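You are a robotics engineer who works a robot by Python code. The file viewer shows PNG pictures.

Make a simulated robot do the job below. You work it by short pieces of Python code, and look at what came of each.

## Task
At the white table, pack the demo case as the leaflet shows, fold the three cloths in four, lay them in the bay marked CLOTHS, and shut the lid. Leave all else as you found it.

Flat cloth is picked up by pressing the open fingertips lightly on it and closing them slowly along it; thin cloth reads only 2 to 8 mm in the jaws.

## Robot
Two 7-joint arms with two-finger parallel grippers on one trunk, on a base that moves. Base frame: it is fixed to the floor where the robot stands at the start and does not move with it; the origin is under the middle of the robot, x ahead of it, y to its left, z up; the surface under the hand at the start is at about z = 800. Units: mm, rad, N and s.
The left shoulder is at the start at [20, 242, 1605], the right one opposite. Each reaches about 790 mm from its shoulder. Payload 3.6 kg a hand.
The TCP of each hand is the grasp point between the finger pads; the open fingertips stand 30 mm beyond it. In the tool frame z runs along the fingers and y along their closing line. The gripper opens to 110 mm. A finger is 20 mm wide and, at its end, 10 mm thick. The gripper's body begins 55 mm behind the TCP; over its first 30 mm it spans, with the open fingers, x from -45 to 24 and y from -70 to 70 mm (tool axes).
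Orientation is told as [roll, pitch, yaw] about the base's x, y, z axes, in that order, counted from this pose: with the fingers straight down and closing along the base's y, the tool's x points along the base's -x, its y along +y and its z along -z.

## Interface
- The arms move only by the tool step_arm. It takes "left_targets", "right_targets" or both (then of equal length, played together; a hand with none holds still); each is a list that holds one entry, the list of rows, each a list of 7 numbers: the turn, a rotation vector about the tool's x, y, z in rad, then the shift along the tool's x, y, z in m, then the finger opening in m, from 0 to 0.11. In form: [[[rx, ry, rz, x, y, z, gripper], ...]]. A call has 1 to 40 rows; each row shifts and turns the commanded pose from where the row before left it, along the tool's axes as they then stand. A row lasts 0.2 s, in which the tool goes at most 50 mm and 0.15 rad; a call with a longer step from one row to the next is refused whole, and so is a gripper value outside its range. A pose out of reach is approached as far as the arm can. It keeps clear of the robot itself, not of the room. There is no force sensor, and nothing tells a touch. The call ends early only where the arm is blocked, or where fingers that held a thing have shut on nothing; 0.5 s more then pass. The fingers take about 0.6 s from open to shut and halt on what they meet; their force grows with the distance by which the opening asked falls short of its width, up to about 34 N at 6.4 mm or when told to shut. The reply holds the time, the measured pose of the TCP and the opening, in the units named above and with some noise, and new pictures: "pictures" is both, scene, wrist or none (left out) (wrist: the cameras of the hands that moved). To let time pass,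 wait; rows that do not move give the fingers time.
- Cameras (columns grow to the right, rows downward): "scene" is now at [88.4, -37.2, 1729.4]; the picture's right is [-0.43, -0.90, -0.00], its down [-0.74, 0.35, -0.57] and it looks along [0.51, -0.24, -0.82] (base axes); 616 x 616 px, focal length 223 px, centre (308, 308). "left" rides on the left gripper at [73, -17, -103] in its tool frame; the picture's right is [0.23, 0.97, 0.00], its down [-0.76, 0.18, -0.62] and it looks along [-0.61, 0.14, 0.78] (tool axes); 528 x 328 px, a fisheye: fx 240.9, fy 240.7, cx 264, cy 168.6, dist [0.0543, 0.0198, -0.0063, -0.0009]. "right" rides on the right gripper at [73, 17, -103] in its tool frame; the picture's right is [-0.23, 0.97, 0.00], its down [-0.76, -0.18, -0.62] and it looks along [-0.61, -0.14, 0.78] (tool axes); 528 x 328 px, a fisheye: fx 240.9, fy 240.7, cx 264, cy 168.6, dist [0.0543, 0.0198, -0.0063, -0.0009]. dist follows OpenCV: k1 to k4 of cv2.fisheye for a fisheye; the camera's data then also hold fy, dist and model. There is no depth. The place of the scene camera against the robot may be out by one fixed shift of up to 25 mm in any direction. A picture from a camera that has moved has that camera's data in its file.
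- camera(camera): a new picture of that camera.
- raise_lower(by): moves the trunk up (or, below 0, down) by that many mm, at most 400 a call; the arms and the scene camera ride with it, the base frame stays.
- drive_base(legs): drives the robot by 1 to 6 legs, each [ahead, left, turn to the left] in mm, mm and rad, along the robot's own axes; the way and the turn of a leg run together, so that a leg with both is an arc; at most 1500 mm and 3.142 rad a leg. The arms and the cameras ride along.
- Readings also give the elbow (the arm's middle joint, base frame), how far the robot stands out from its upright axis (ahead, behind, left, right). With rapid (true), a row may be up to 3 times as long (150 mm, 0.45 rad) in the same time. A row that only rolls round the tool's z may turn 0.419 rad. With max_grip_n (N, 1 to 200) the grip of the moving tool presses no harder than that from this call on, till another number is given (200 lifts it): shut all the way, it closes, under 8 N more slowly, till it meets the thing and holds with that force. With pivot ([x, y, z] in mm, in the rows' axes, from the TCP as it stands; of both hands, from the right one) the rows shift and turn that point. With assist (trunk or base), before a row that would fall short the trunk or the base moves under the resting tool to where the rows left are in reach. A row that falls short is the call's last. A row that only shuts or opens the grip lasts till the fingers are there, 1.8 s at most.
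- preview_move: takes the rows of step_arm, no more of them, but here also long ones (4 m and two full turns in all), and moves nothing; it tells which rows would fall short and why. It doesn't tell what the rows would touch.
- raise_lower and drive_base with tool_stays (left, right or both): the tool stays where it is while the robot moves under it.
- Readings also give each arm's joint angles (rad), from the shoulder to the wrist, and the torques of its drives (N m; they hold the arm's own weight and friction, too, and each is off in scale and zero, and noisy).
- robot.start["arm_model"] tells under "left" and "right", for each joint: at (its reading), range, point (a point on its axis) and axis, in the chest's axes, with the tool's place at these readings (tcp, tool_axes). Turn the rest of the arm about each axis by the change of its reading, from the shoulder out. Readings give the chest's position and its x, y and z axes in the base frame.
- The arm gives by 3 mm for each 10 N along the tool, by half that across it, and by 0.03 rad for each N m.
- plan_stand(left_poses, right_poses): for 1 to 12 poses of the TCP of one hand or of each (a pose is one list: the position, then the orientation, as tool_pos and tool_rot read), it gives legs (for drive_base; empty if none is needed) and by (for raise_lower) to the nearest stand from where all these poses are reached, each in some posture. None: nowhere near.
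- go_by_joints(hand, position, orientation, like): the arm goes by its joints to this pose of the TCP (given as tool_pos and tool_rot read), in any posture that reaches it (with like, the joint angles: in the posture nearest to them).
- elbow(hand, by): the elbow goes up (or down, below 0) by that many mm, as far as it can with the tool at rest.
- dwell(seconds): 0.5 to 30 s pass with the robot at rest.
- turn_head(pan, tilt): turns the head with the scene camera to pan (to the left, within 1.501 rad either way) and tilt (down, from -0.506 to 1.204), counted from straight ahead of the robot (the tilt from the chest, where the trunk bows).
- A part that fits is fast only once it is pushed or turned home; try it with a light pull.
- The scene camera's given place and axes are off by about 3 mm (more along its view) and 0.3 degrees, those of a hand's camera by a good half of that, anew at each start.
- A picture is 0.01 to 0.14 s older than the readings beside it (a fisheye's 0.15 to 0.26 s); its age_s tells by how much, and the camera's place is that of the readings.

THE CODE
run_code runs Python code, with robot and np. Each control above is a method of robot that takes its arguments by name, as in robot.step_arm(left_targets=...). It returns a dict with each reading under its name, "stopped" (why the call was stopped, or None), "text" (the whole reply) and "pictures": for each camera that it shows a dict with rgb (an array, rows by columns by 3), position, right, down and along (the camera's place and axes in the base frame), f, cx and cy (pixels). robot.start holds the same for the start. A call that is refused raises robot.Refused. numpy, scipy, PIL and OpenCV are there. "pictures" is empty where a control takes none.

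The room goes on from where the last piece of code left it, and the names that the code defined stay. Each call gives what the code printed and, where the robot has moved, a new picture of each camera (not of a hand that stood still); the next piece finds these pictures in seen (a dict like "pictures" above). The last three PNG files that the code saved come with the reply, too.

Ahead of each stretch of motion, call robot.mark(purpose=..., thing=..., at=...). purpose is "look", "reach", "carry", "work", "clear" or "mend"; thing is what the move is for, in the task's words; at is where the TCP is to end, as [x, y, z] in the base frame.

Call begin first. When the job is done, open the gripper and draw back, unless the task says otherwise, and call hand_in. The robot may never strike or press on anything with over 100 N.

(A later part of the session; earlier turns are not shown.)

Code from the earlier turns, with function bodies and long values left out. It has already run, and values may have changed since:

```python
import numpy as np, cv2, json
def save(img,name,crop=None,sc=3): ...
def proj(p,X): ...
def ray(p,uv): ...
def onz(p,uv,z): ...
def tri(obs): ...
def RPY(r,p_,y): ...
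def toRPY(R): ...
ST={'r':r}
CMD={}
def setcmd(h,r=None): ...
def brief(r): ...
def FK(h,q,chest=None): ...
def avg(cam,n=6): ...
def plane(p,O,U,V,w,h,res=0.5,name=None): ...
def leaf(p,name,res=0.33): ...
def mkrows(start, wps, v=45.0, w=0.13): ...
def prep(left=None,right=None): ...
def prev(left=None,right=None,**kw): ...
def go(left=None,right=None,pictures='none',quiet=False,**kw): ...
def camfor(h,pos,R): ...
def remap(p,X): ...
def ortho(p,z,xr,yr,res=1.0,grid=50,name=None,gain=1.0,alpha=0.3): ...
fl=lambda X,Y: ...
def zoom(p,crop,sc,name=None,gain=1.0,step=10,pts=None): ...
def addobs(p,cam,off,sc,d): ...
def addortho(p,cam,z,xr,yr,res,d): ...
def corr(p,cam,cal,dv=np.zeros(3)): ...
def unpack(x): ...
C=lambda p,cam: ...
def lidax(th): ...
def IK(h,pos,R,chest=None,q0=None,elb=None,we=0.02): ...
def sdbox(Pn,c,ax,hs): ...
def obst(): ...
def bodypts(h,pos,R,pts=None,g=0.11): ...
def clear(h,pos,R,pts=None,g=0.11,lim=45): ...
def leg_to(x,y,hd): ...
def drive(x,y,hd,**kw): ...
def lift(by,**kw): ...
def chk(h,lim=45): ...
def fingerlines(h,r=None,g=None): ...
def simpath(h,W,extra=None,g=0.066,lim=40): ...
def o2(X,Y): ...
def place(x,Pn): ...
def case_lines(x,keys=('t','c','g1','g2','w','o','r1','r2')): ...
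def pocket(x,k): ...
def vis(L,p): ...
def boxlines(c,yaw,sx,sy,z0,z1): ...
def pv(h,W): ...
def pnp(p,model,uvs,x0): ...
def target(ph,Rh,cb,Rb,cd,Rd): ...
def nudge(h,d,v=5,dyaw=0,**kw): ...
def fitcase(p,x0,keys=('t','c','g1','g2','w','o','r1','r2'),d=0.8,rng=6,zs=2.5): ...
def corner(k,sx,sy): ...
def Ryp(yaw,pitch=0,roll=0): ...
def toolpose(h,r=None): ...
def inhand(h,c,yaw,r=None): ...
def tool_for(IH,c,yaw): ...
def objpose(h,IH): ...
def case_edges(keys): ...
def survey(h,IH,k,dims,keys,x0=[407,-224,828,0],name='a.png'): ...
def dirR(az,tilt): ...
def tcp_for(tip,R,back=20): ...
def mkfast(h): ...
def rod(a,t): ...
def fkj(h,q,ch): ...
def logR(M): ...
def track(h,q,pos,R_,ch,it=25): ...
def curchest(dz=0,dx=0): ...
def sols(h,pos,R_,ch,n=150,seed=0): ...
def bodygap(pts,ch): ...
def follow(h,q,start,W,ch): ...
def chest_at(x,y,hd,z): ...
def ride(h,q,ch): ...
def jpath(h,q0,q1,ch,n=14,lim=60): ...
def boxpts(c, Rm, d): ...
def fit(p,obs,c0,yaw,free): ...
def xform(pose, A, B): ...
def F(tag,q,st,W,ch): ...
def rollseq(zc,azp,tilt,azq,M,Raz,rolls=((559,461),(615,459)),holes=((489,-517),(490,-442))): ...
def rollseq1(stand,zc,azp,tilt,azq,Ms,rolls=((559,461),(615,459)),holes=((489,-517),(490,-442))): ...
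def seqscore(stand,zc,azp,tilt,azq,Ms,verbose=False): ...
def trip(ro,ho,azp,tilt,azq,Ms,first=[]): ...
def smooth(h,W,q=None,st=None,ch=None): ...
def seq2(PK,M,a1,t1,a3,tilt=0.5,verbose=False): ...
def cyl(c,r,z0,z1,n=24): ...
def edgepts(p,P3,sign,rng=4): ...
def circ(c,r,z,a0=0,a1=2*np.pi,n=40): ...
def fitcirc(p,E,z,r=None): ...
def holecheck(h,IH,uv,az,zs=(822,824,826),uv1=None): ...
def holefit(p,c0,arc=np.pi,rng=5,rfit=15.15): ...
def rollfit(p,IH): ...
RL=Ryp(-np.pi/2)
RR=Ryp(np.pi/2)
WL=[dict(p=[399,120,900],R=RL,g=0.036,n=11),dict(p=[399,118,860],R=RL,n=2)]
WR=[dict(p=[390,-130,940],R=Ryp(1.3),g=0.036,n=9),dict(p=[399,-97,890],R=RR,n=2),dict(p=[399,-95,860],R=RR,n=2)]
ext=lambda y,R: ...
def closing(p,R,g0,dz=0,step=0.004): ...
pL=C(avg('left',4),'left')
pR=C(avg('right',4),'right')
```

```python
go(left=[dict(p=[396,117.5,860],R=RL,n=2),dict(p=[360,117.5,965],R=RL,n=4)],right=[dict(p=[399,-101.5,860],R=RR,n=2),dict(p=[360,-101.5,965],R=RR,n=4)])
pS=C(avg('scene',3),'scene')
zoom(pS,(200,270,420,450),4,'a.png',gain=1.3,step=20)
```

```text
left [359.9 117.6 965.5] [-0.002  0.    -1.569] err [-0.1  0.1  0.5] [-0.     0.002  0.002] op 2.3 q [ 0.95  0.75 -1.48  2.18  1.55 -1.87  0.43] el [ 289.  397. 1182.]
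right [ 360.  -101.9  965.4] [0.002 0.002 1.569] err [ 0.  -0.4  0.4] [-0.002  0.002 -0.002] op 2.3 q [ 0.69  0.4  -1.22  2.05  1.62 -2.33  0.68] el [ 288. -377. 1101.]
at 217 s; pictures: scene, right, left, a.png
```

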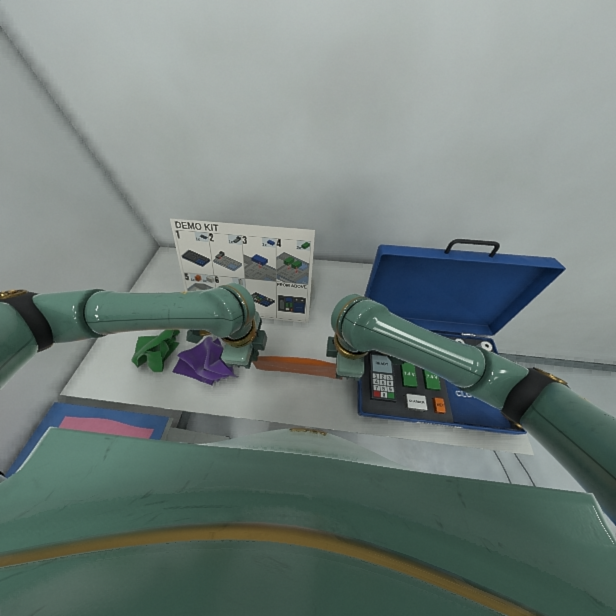

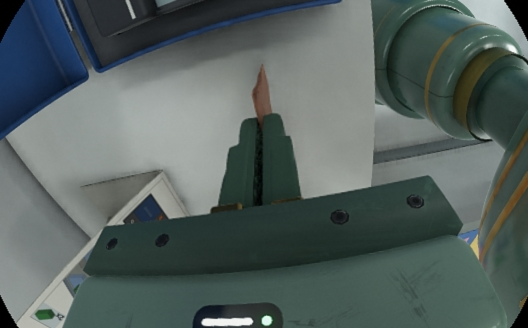

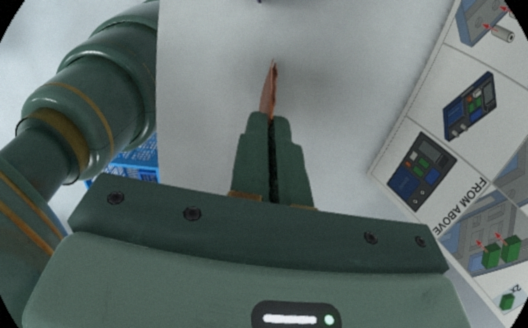

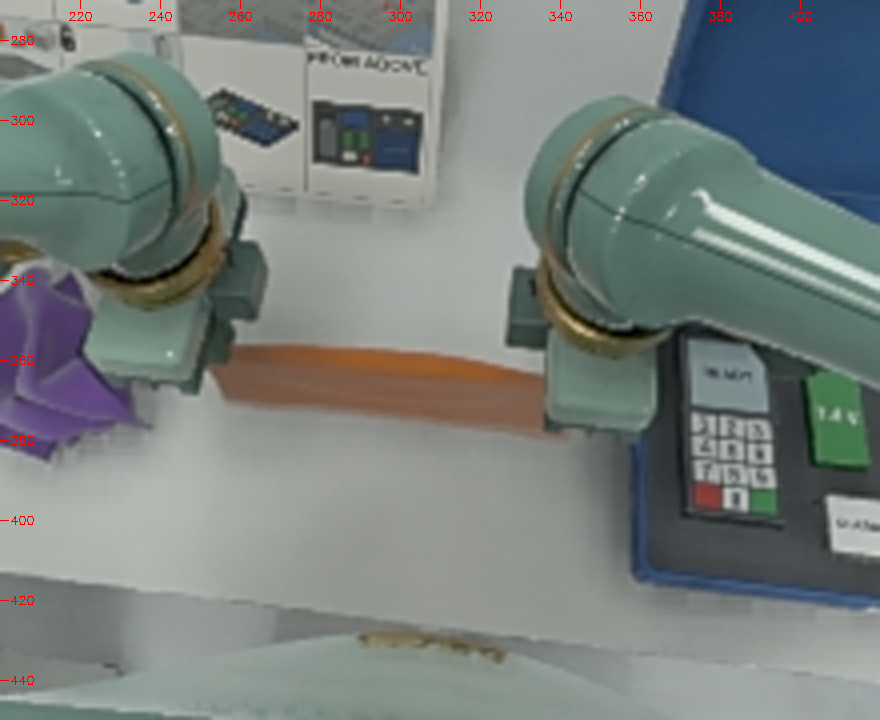

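```python
def both(pts,yl,yr,Rl=None,Rr=None):
    WL=[];WR=[]
    for x,z,n,*g in pts:
        a=dict(p=[x,yl,z],R=RL if Rl is None else Rl,n=n); b=dict(p=[x,yr,z],R=RR if Rr is None else Rr,n=n)
        if g: a['g']=g[0]; b['g']=g[0]
        WL.append(a); WR.append(b)
    return dict(left=WL,right=WR)
B=both([(372,940,1),(440,885,4),(482,848,3),(492,838,1)],117.5,-101.5)
print(pv('left',B['left']),pv('right',B['right']),clear('right',np.array([492,-101.5,838.]),RR,g=0.03,lim=50),clear('left',np.array([492,117.5,838.]),RL,g=0.03,lim=50))
go(**B)
pS=C(avg('scene',3),'scene')
zoom(pS,(200,270,420,450),4,'a.png',gain=1.3,step=20)
```

```text
(9, 'every row is in reach') (9, 'every row is in reach') [(8, 'fing', 'table'), (32, 'body', 'lid'), (39, 'wrist', 'lid'), (46, 'fing', 'case'), (48, 'fing', 'lid')] [(8, 'fing', 'table'), (34, 'body', 'leaf'), (34, 'fing', 'leaf')]
left [492.8 117.4 838.4] [-0.002  0.002 -1.571] err [ 0.8 -0.1  0.4] [ 0.002  0.002 -0.   ] op 2.3 q [ 0.86  0.45 -1.4   1.34  1.37 -1.49 -0.22] el [ 311.  316. 1135.]
right [ 492.6 -101.2  838.3] [0.    0.002 1.573] err [0.6 0.3 0.3] [-0.002 -0.     0.002] op 2.3 q [ 0.7   0.18 -1.11  1.21  1.18 -1.72 -0.16] el [ 300. -308. 1093.]
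at 221 s; pictures: scene, right, left, a.png
```

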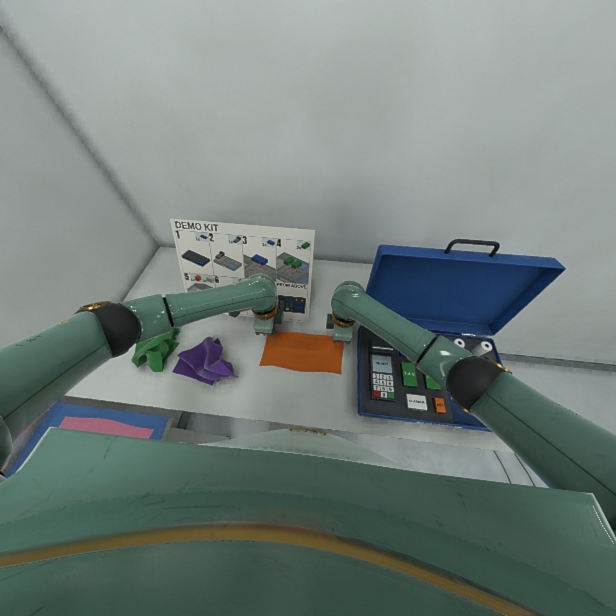

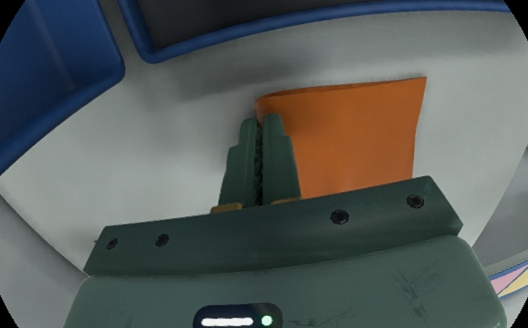

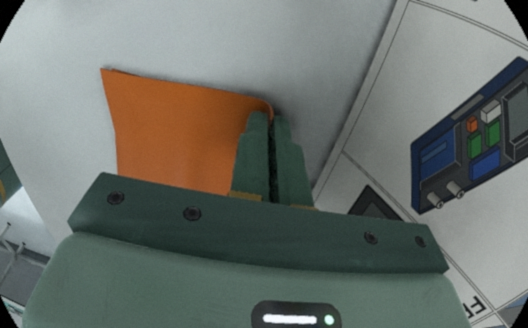

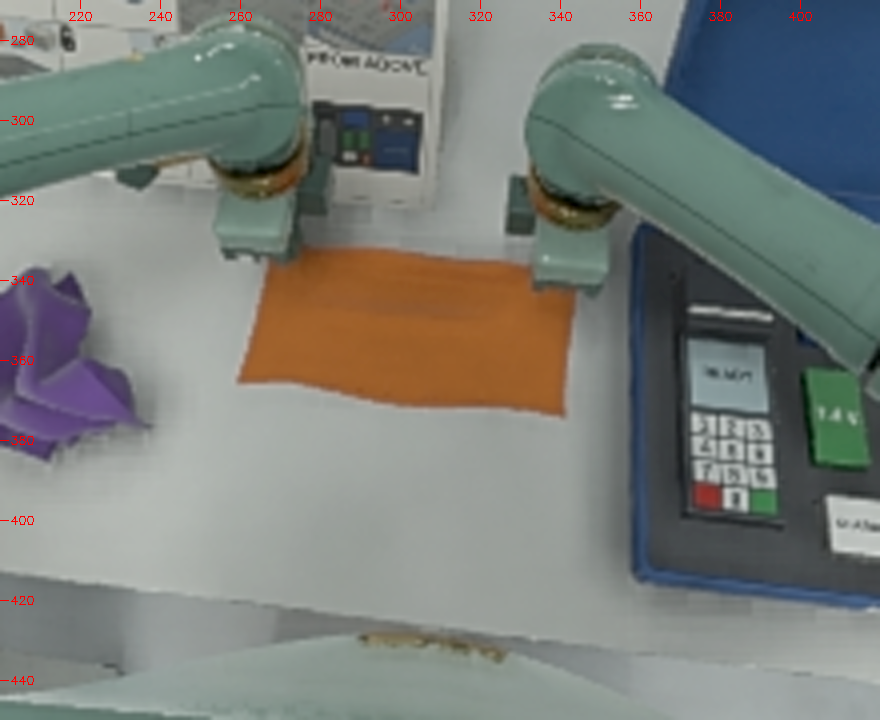

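```python
robot.mark(purpose='reach',thing='orange cloth',at=[440,8,831])
R00=Ryp(0)
WL=[dict(g=0.022,n=1),dict(p=[494,117.5,860],R=RL,n=1),dict(p=[488,130,900],R=RL,n=1),dict(p=[420,290,985],R=Ryp(-1.0),g=0.036,n=10)]
WR=[dict(g=0.022,n=1),dict(p=[494,-101.5,860],R=RR,n=1),dict(p=[485,-95,895],R=RR,n=1),dict(p=[440,5,890],R=Ryp(0.1),g=0.04,n=10)]
print(pv('left',WL),pv('right',WR+[dict(p=[440,8,829],R=R00)]),smooth('right',WR+[dict(p=[440,8,829],R=R00)]))
simpath('right',WR,g=0.03,lim=45)
```

```text
(13, 'every row is in reach') (15, 'every row is in reach') (np.float64(0.16), np.float64(0.28), 0.2, np.float64(4.3), array([ 0.57, -0.12, -1.03,  1.08,  0.94, -1.77,  1.51]), 18)
[ 492. -102.  838.] 0.0 [ 0.7  0.2 -1.1  1.2  1.2 -1.7 -0.2] [ 300. -308. 1093.] [(8, 'fing', 'table'), (32, 'body', 'lid'), (39, 'wrist', 'lid')]
[ 494. -102.  860.] 0.0 [ 0.7  0.2 -1.1  1.3  1.2 -1.8 -0.1] [ 304. -315. 1097.] [(30, 'fing', 'table'), (32, 'body', 'lid'), (40, 'wrist', 'lid')]
[485. -95. 895.] 0.0 [ 0.7  0.2 -1.1  1.4  1.3 -1.9  0. ] [ 308. -323. 1102.] [(38, 'body', 'lid')]
[480. -85. 894.] 0.0 [ 0.7  0.2 -1.1  1.4  1.3 -2.   0.2] [ 306. -315. 1098.] [(39, 'body', 'lid')]
[476. -75. 894.] 0.0 [ 0.7  0.2 -1.1  1.4  1.3 -2.   0.4] [ 303. -307. 1095.] [(44, 'body', 'lid')]
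[472. -65. 894.] 0.0 [ 0.7  0.1 -1.1  1.4  1.3 -2.   0.5] [ 301. -299. 1092.] []
[467. -55. 893.] 0.0 [ 0.7  0.1 -1.1  1.4  1.3 -2.   0.7] [ 298. -290. 1089.] []
[462. -45. 892.] 0.0 [ 0.7  0.1 -1.1  1.4  1.2 -2.   0.8] [ 294. -280. 1086.] []
[458. -35. 892.] 0.0 [ 0.6  0.1 -1.   1.4  1.2 -2.   1. ] [ 290. -271. 1084.] []
[454. -25. 892.] 0.0 [ 0.6  0.  -1.   1.4  1.2 -2.   1.1] [ 286. -261. 1081.] []
[449. -15. 891.] 0.0 [ 0.6 -0.  -1.   1.4  1.2 -2.1  1.3] [ 282. -251. 1079.] []
[444.  -5. 890.] 0.0 [ 0.6 -0.  -1.   1.3  1.1 -2.1  1.4] [ 277. -241. 1077.] []
[440.   5. 890.] 0.0 [ 0.6 -0.1 -1.   1.3  1.1 -2.1  1.6] [ 272. -230. 1075.] []
at 221 s; pictures: scene
```

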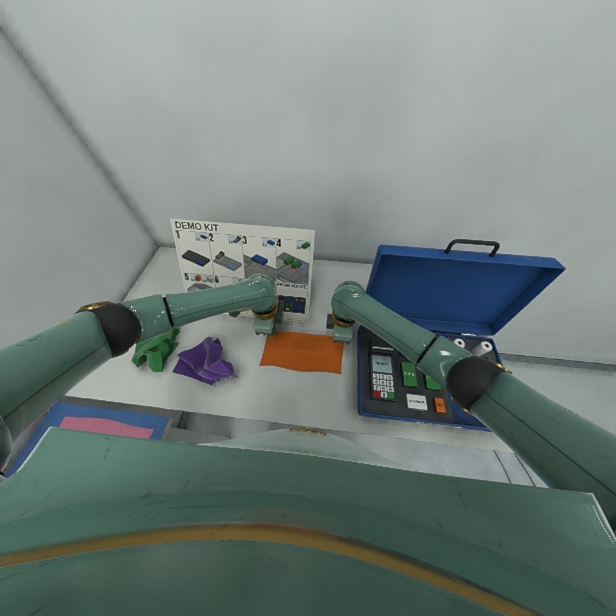

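```python
go(left=WL,right=WR)
pS=C(avg('scene',3),'scene'); pR=C(avg('right',4),'right'); pL=C(avg('left',4),'left')
ortho(pS,802,(340,560),(-160,180),res=0.4,grid=20,name='a.png',gain=1.2)
ortho(pR,802,(340,560),(-160,180),res=0.4,grid=20,name='b.png',gain=1.2)
```

```text
left [420.3 290.  985. ] [ 0.004 -0.002 -1.004] err [0.3 0.  0. ] [ 0.    -0.004 -0.004] op 36.3 q [ 0.93  1.17 -1.29  2.02  1.66 -1.63  0.32] el [ 213.  480. 1246.]
right [440.7   5.5 890.5] [0.    0.001 0.098] err [0.7 0.5 0.5] [-0.     0.001 -0.002] op 38.4 q [ 0.56 -0.09 -0.96  1.32  1.08 -2.09  1.58] el [ 267. -227. 1073.]
at 224 s; pictures: scene, right, left, a.png, b.png
```

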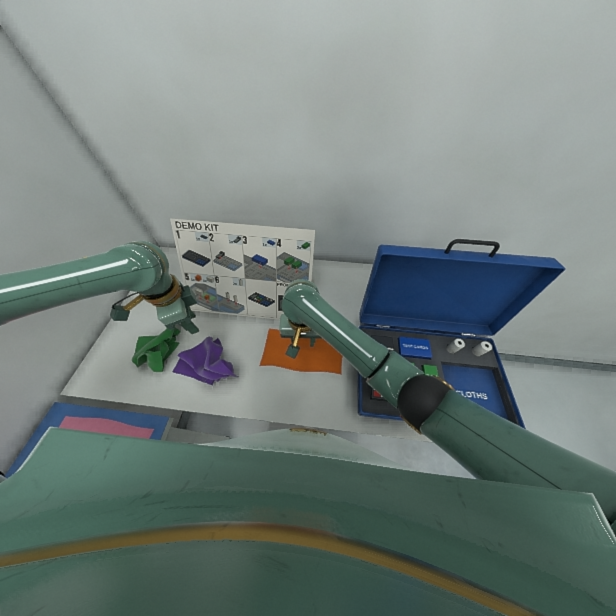

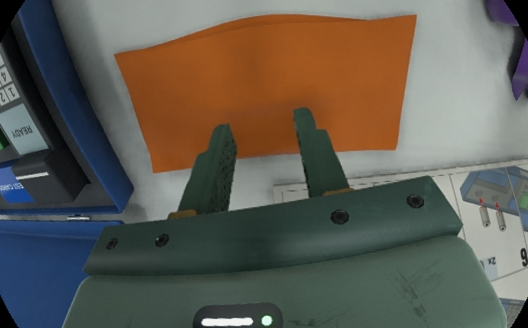

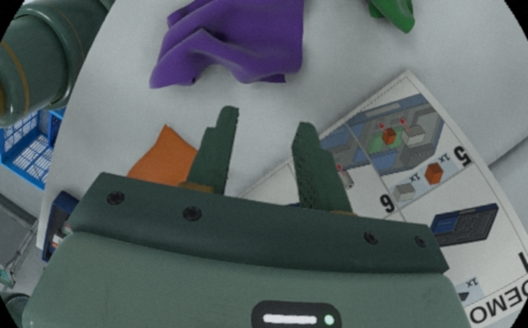

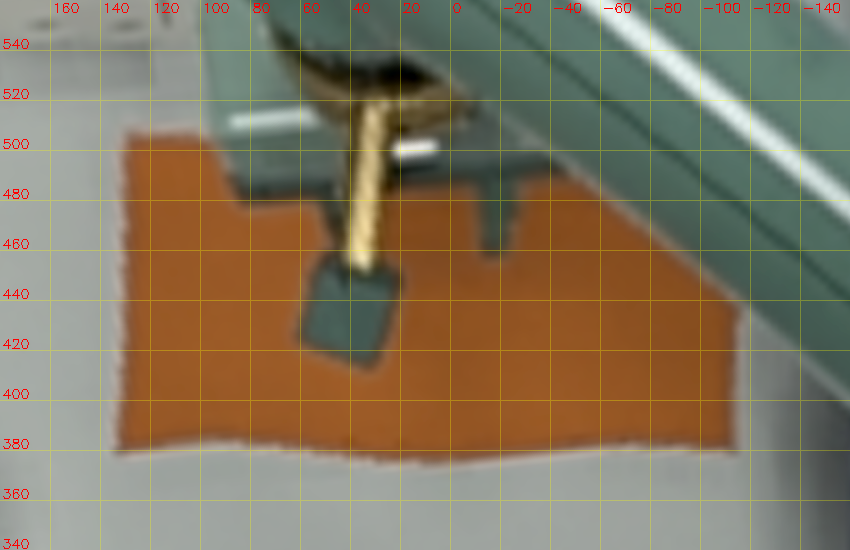

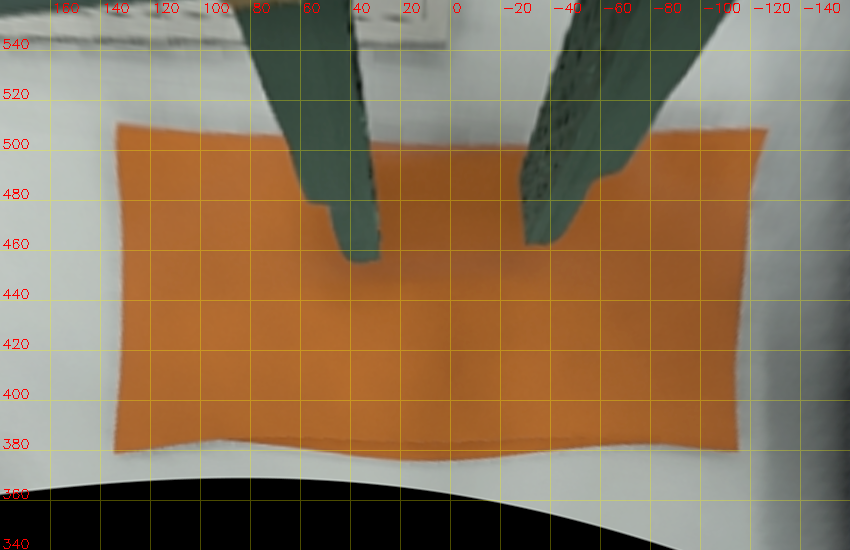

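```python
go(right=[dict(p=[441,8,840],R=R00,n=2),dict(p=[441,8,829],R=R00,n=3)])
robot.mark(purpose='work',thing='orange cloth',at=[441,8,980])
ez=ST['r']['right_tool_pos'][2]
go(right=closing([441,8,min(829,ez-2.3)],R00,0.040))
pR=C(avg('right',4),'right')
zoom(pR,(100,0,440,220),3,'b.png',gain=1.3,step=20)
```

```text
right [441.6   8.1 831.2] [-0.002  0.002  0.   ] err [0.6 0.1 2.2] [-0.002  0.002  0.   ] op 38.4 q [ 0.56 -0.13 -1.    1.07  0.92 -1.79  1.49] el [ 266. -214. 1075.]
right [441.5   9.1 831.1] [ 0.003 -0.005  0.   ] err [0.5 1.1 2.2] [ 0.003 -0.005  0.   ] op 2.1 q [ 0.56 -0.13 -1.    1.09  0.92 -1.78  1.5 ] el [ 265. -216. 1074.]
at 230 s; pictures: scene, right, b.png
```

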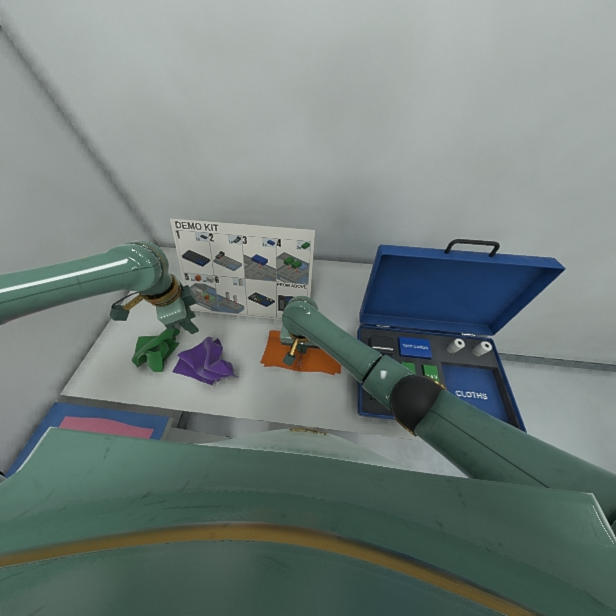

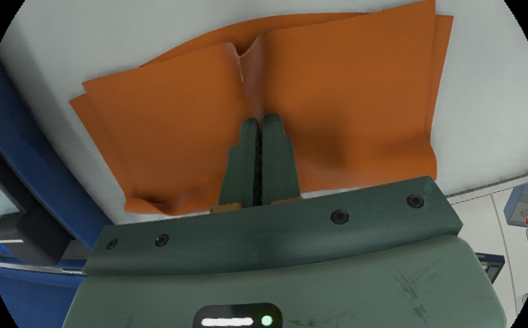

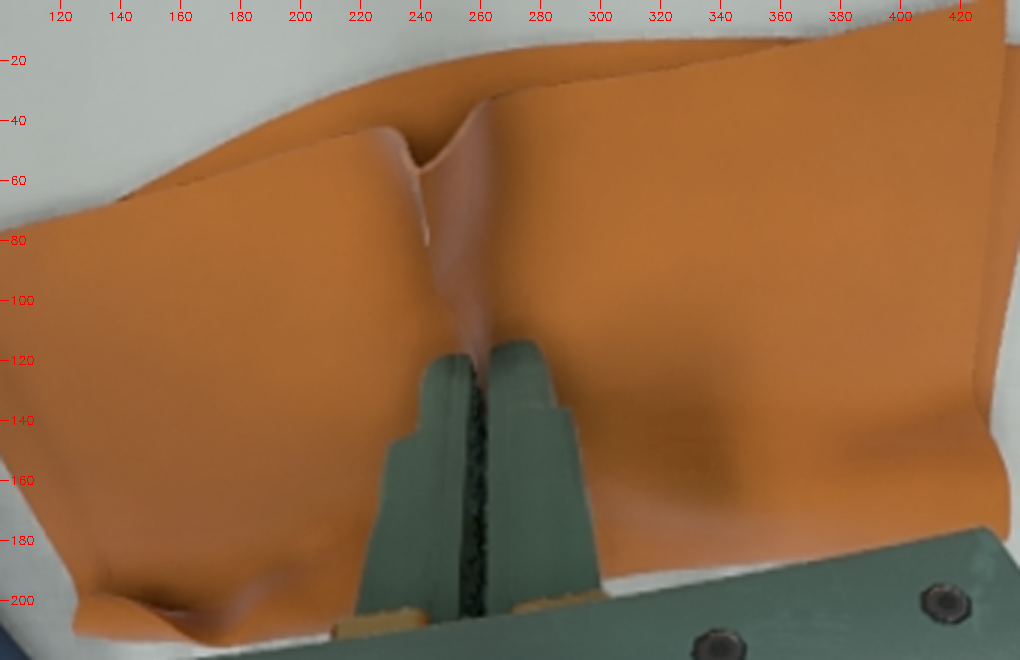

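```python
robot.mark(purpose='mend',thing='orange cloth',at=[441,8,831])
go(right=[dict(g=g_,n=1) for g_ in (0.010,0.016,0.022,0.028,0.034,0.039)])
pR=C(avg('right',4),'right')
ortho(pR,802,(340,560),(-160,180),res=0.4,grid=20,name='b.png',gain=1.2)
```

```text
right [441.6   8.6 831.1] [0.002 0.    0.003] err [0.6 0.6 2.2] [0.002 0.    0.003] op 38.0 q [ 0.56 -0.13 -1.    1.08  0.92 -1.78  1.49] el [ 265. -215. 1075.]
at 232 s; pictures: scene, right, b.png
```

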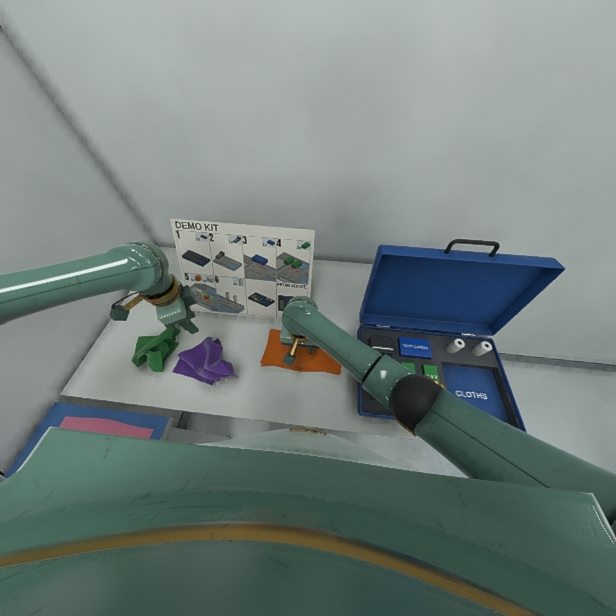

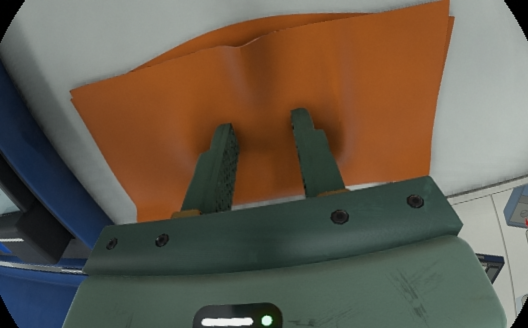

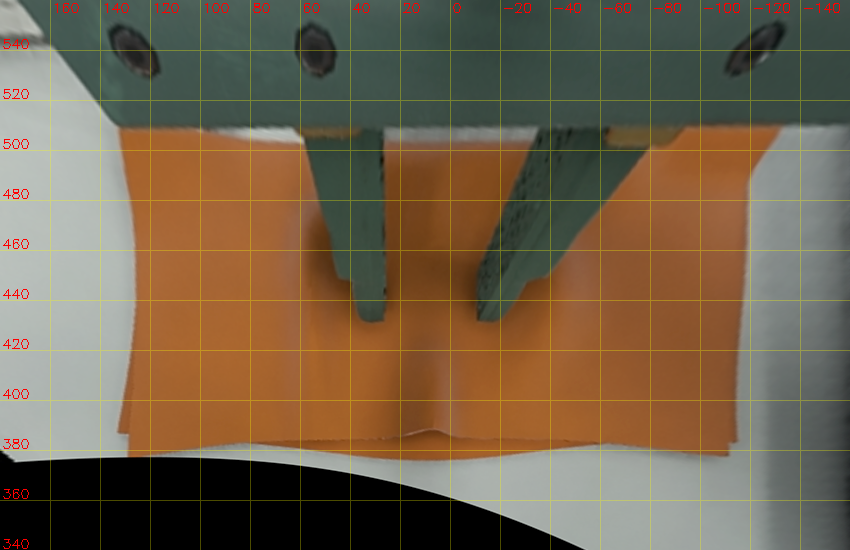

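```python
RN=Ryp(0,-0.25); RF=Ryp(np.pi)
WR=[dict(p=[443,8,865],R=R00,n=1),dict(p=[470,-10,885],R=Ryp(np.pi/2),g=0.044,n=11),dict(p=[495,8,865],R=Ryp(np.pi-0.001),n=11)]
WL=[dict(n=1),dict(p=[370,220,950],R=Ryp(-0.2,-0.2),g=0.044,n=11),dict(p=[376,8,862],R=RN,n=11)]
o=prev(left=WL+[dict(p=[379,8,830],R=RN,n=1),dict(p=[379,8,970],R=RN,n=4)],right=WR+[dict(p=[495,8,829],R=RF,n=1),dict(p=[495,8,970],R=RF,n=4)])
print(o)
print(smooth('left',WL),smooth('right',WR+[dict(p=[495,8,829],R=RF,n=1)]))
print(clear('right',np.array([495,8,829.]),RF,g=0.044,lim=60))
ch=curchest()
def armpts(h,W):
    q,em,mg,bg,st,pts=follow(h,np.array(ST['r'][h+'_joint angles']),list(CMD[h]),W,ch); return q,pts,st
qL,PL,sL=armpts('left',WL+[dict(p=[379,8,830],R=RN,n=1)]); qR,PR,sR=armpts('right',WR+[dict(p=[495,8,829],R=RF,n=1)])
print(PL.round(),PR.round())
```

```text
28 rows: every row is in reach
{'stopped': None, 'text': 'every row is in reach', 'every row is in reach': '', 'pictures': {}}
(np.float64(0.11), np.float64(0.25), 0.0, np.float64(4.9), array([ 0.62,  0.36, -1.45,  1.8 ,  0.92, -1.8 ,  1.97]), 51) (np.float64(0.2), np.float64(0.23), 0.2, np.float64(6.2), array([ 0.86, -0.17, -1.34,  0.74,  1.22, -1.48, -1.76]), 18)
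[(-1, 'fing', 'table'), (25, 'cam', 'leaf'), (45, 'fing', 'leaf')]
[[  97.  135. 1334.]
 [  96.  203. 1334.]
 [ 143.  234. 1259.]
 [ 258.  281. 1077.]
 [ 292.  198. 1040.]
 [ 332.    8. 1014.]
 [ 346.    8.  961.]] [[ 101. -212. 1334.]
 [ 102. -281. 1334.]
 [ 168. -264. 1270.]
 [ 324. -198. 1129.]
 [ 388. -144. 1081.]
 [ 495.    8. 1019.]
 [ 495.    8.  964.]]
at 232 s; pictures: scene
```

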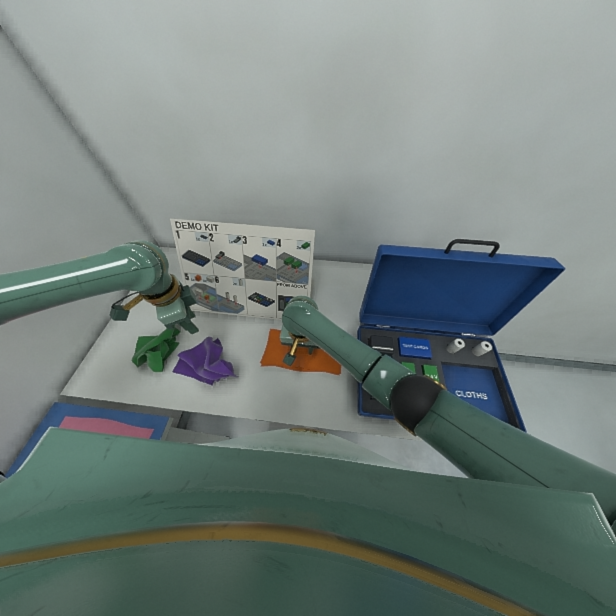

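```python
robot.mark(purpose='reach',thing='orange cloth',at=[379,8,831])
go(left=WL,right=WR)
pL=C(avg('left',5),'left'); pR=C(avg('right',5),'right')
ortho(pL,801,(340,460),(-140,160),res=0.25,grid=10,name='a.png',gain=1.3)
ortho(pR,803,(430,550),(-140,160),res=0.25,grid=10,name='b.png',gain=1.3)
```

```text
left [376.1   8.2 861.9] [ 0.003 -0.248  0.002] err [ 0.1  0.2 -0.1] [0.003 0.002 0.003] op 42.3 q [ 0.6   0.36 -1.43  1.81  0.92 -1.81  1.96] el [ 258.  286. 1079.]
right [495.9   8.  864.8] [ 0.    -0.002 -3.142] err [ 0.9  0.  -0.2] [0.    0.002 0.001] op 44.6 q [ 0.88 -0.1  -1.31  0.93  1.28 -1.65 -1.62] el [ 333. -219. 1132.]
at 237 s; pictures: scene, right, left, a.png, b.png
```

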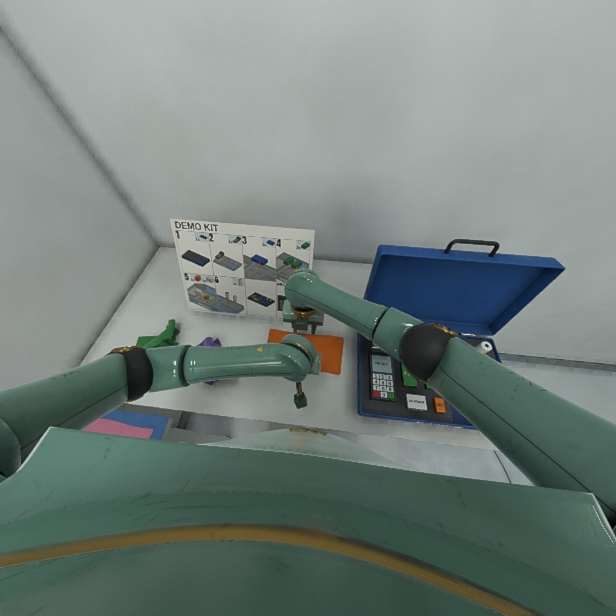

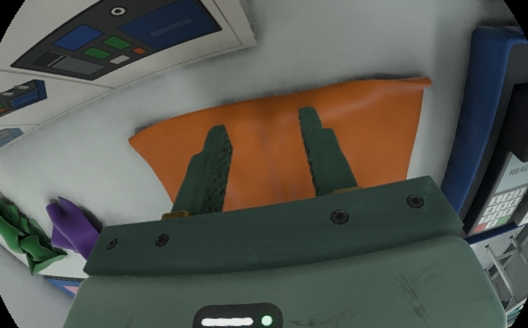

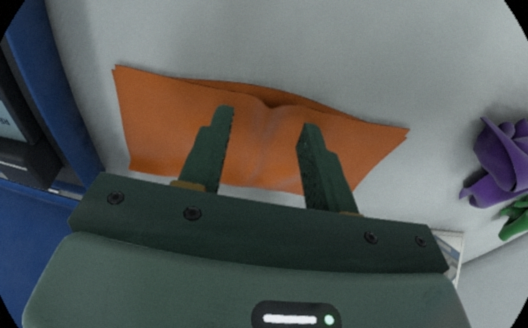

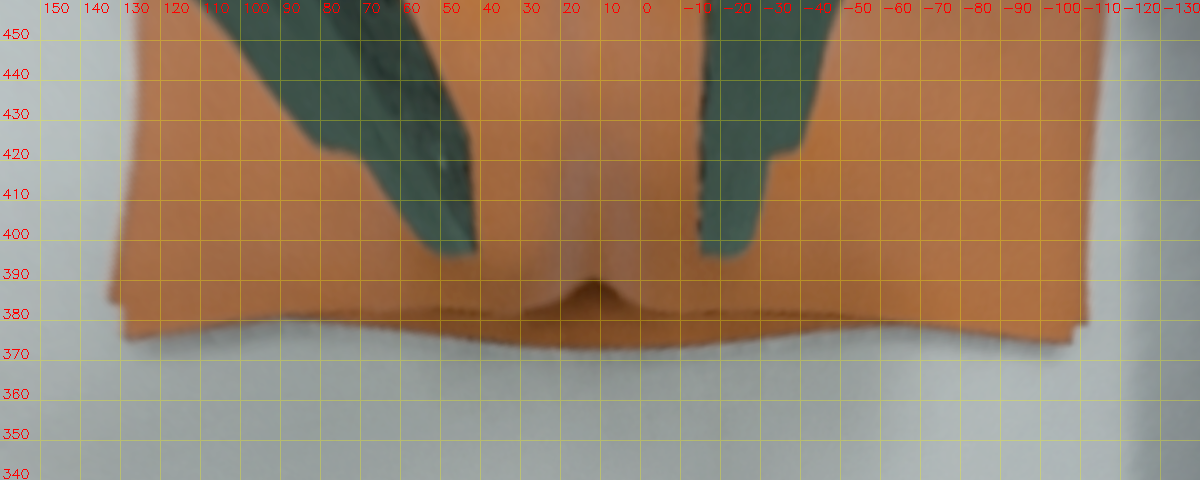

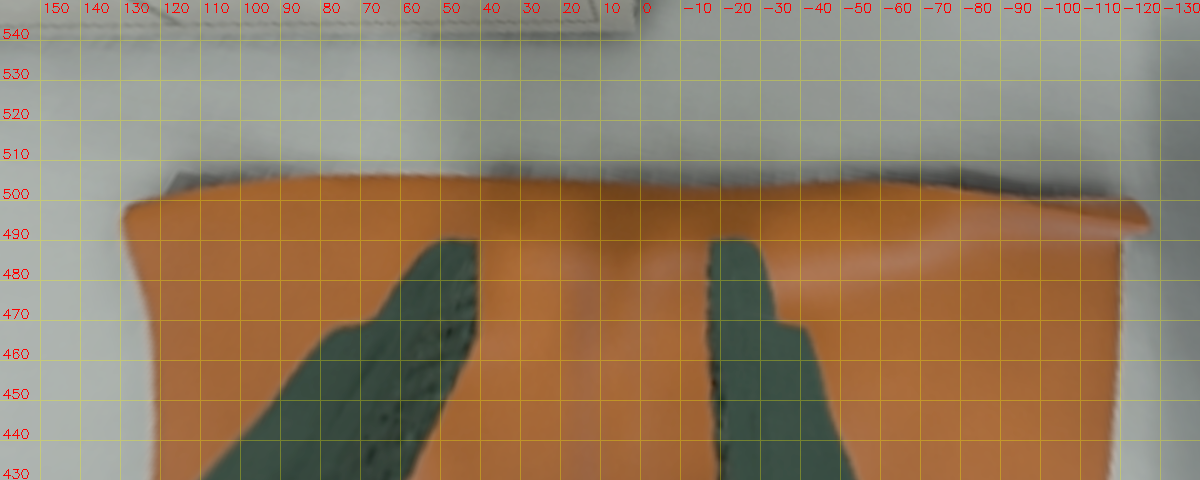

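```python
go(left=[dict(p=[375.5,10.5,840],R=RN,n=2),dict(p=[375.5,10.5,831],R=RN,n=3)],right=[dict(p=[495.5,3,840],R=RF,n=2),dict(p=[495.5,3,829.5],R=RF,n=3)])
pL=C(avg('left',5),'left'); pR=C(avg('right',5),'right')
zoom(pL,(190,70,350,170),7,'a.png',gain=1.5,step=10)
zoom(pR,(190,70,350,170),7,'b.png',gain=1.5,step=10)
```

```text
left [375.9  10.5 830.9] [ 0.002 -0.25   0.   ] err [ 0.4  0.  -0.1] [0.002 0.    0.   ] op 42.3 q [ 0.59  0.35 -1.47  1.71  0.84 -1.67  1.91] el [ 255.  283. 1077.]
right [496.    3.2 831. ] [0.002 0.    3.14 ] err [0.5 0.2 1.5] [-0.002  0.    -0.002] op 42.3 q [ 0.85 -0.15 -1.32  0.76  1.22 -1.5  -1.75] el [ 324. -204. 1128.]
at 239 s; pictures: scene, right, left, a.png, b.png
```

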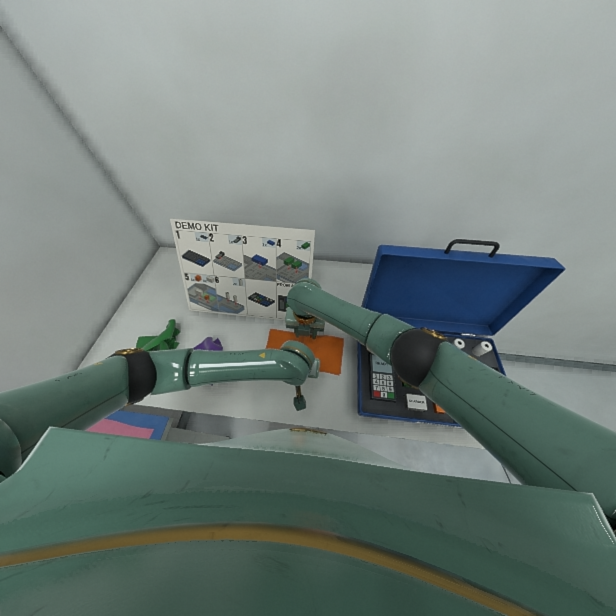

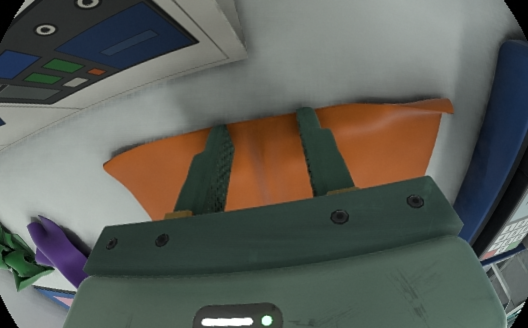

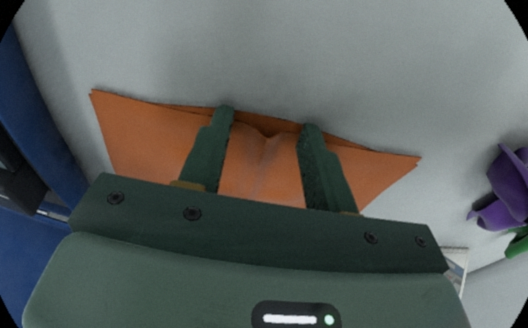

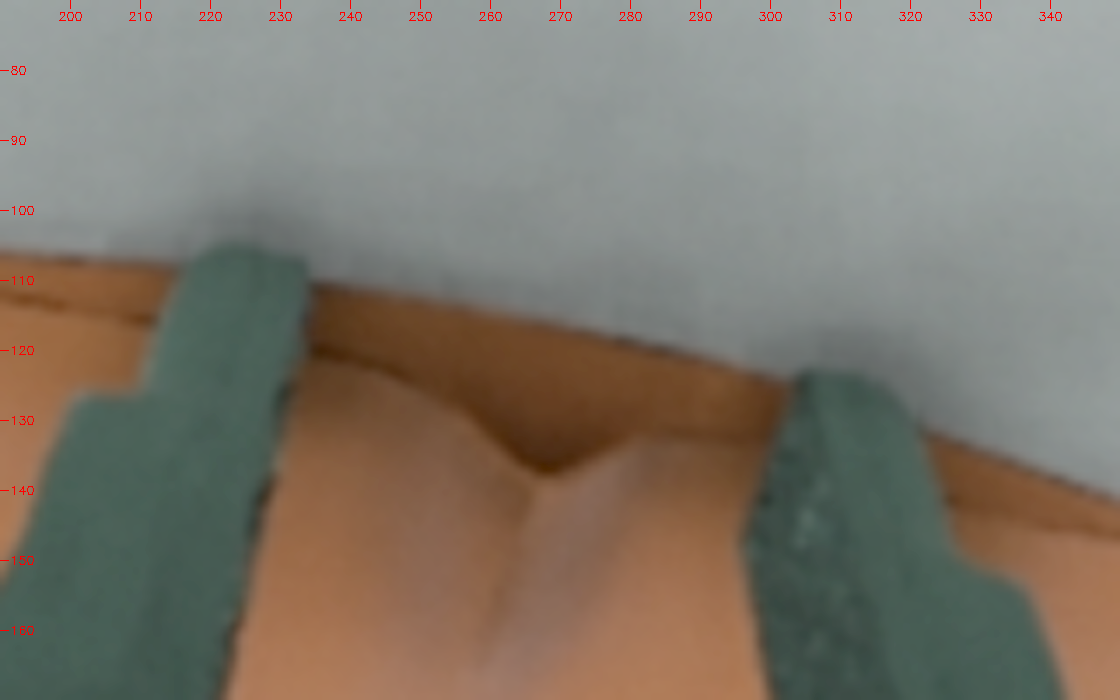

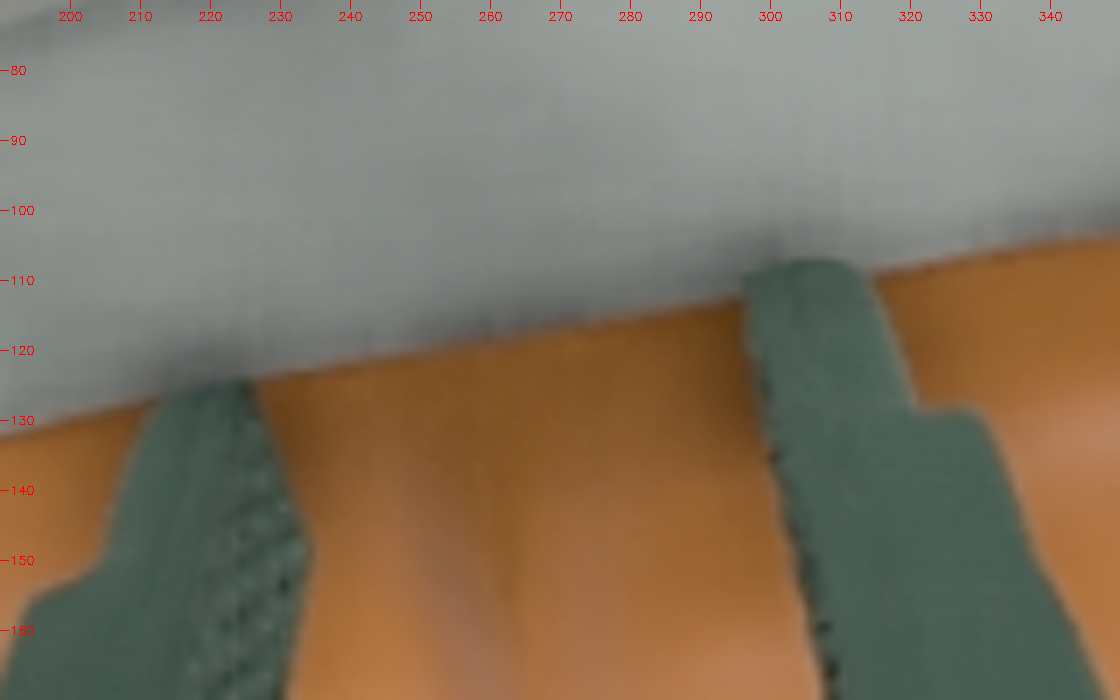

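```python
go(left=[dict(p=[378.3,10.5,830],R=RN,n=1),dict(p=[378.5,10.5,827.5],R=RN,n=1)])
pL=C(avg('left',5),'left')
zoom(pL,(190,70,350,170),7,'a.png',gain=1.5,step=10)
```

```text
left [377.   10.5 830.1] [ 0.002 -0.248  0.   ] err [-1.5  0.   2.6] [0.002 0.002 0.   ] op 42.3 q [ 0.6   0.35 -1.47  1.7   0.84 -1.67  1.9 ] el [ 256.  283. 1077.]
at 240 s; pictures: scene, a.png
```

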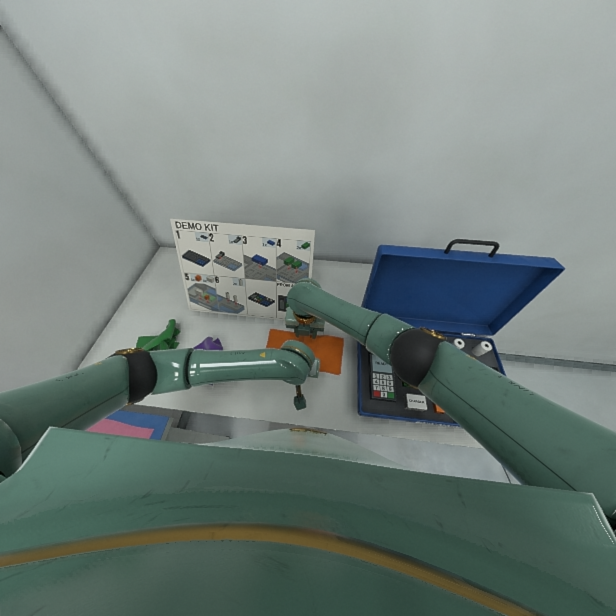

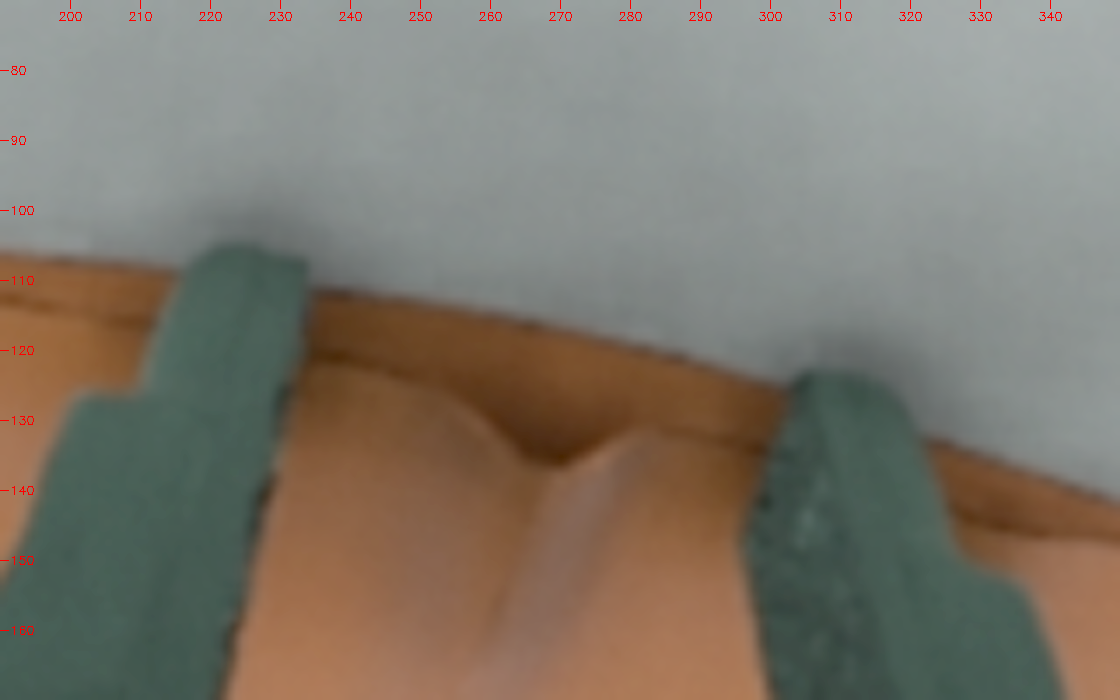

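```python
go(left=[dict(p=[378.5,10.5,833.5],R=RN,n=1),dict(p=[381,10.5,833.5],R=RN,n=1),dict(n=1),dict(p=[381,10.5,828.7],R=RN,n=2)])
pL=C(avg('left',5),'left')
zoom(pL,(190,70,350,170),7,'a.png',gain=1.5,step=10)
```

```text
left [381.8  10.9 831.2] [ 0.002 -0.251  0.   ] err [0.8 0.4 2.5] [ 0.002 -0.001  0.   ] op 42.3 q [ 0.6   0.35 -1.46  1.69  0.84 -1.66  1.89] el [ 257.  282. 1077.]
at 241 s; pictures: scene, left, a.png
```

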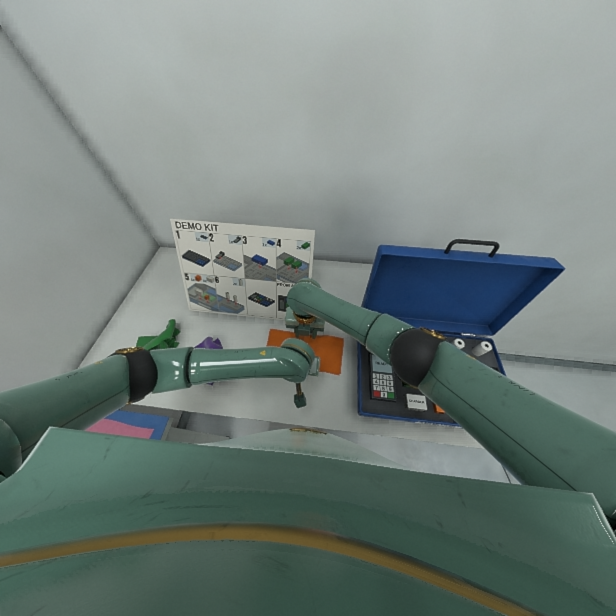

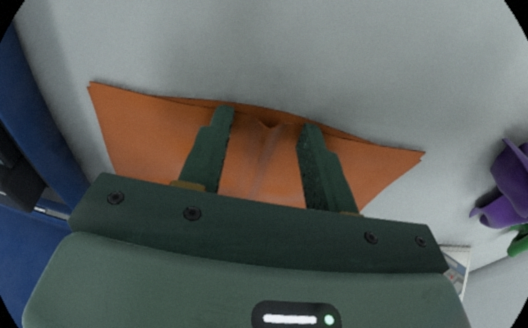

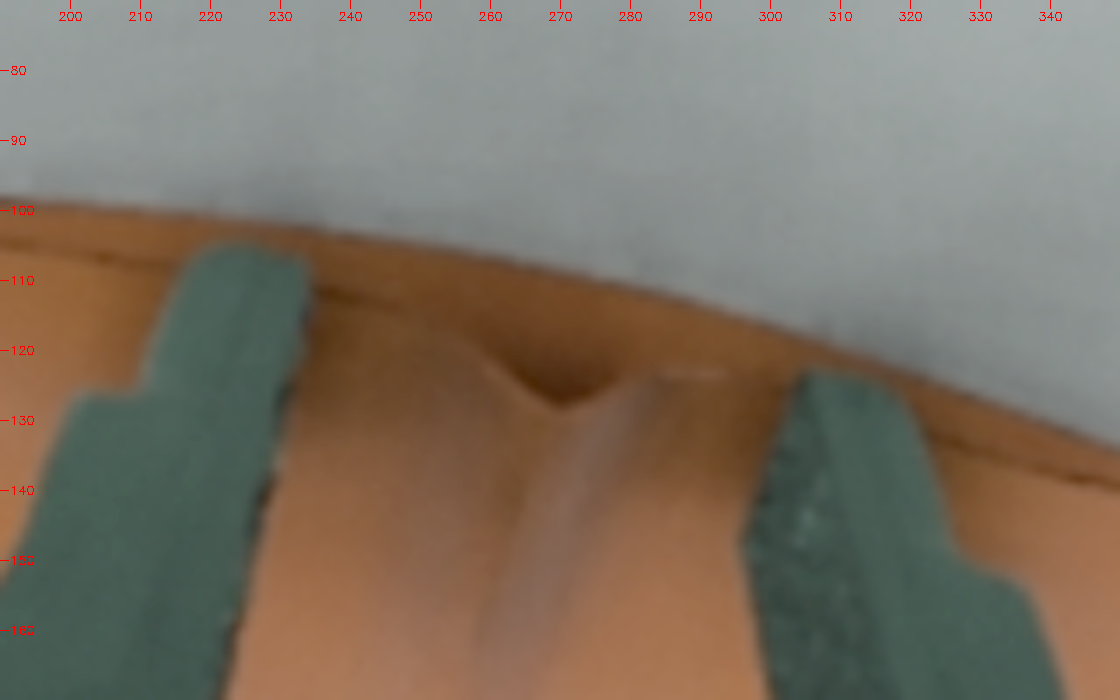

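```python
robot.mark(purpose='work',thing='orange cloth',at=[381,10,975])
go(left=[dict(g=g_,n=1) for g_ in (0.038,0.034,0.030)],right=[dict(p=[495.5,3,828.8],R=RF,g=0.038,n=1)]+[dict(g=g_,n=1) for g_ in (0.034,0.030)])
pL=C(avg('left',5),'left'); pR=C(avg('right',5),'right')
zoom(pL,(190,70,350,170),7,'a.png',gain=1.5,step=10)
zoom(pR,(190,70,350,170),7,'b.png',gain=1.5,step=10)
```

```text
left [381.6  11.  831.3] [-0.002 -0.257 -0.004] err [0.6 0.5 2.6] [-0.002 -0.007 -0.005] op 28.8 q [ 0.6   0.35 -1.46  1.7   0.83 -1.66  1.89] el [ 257.  283. 1077.]
right [496.2   3.3 831. ] [0.    0.    3.141] err [0.7 0.3 2.2] [ 0.     0.    -0.001] op 29.2 q [ 0.85 -0.15 -1.32  0.76  1.22 -1.5  -1.75] el [ 324. -203. 1128.]
at 242 s; pictures: scene, right, left, a.png, b.png
```

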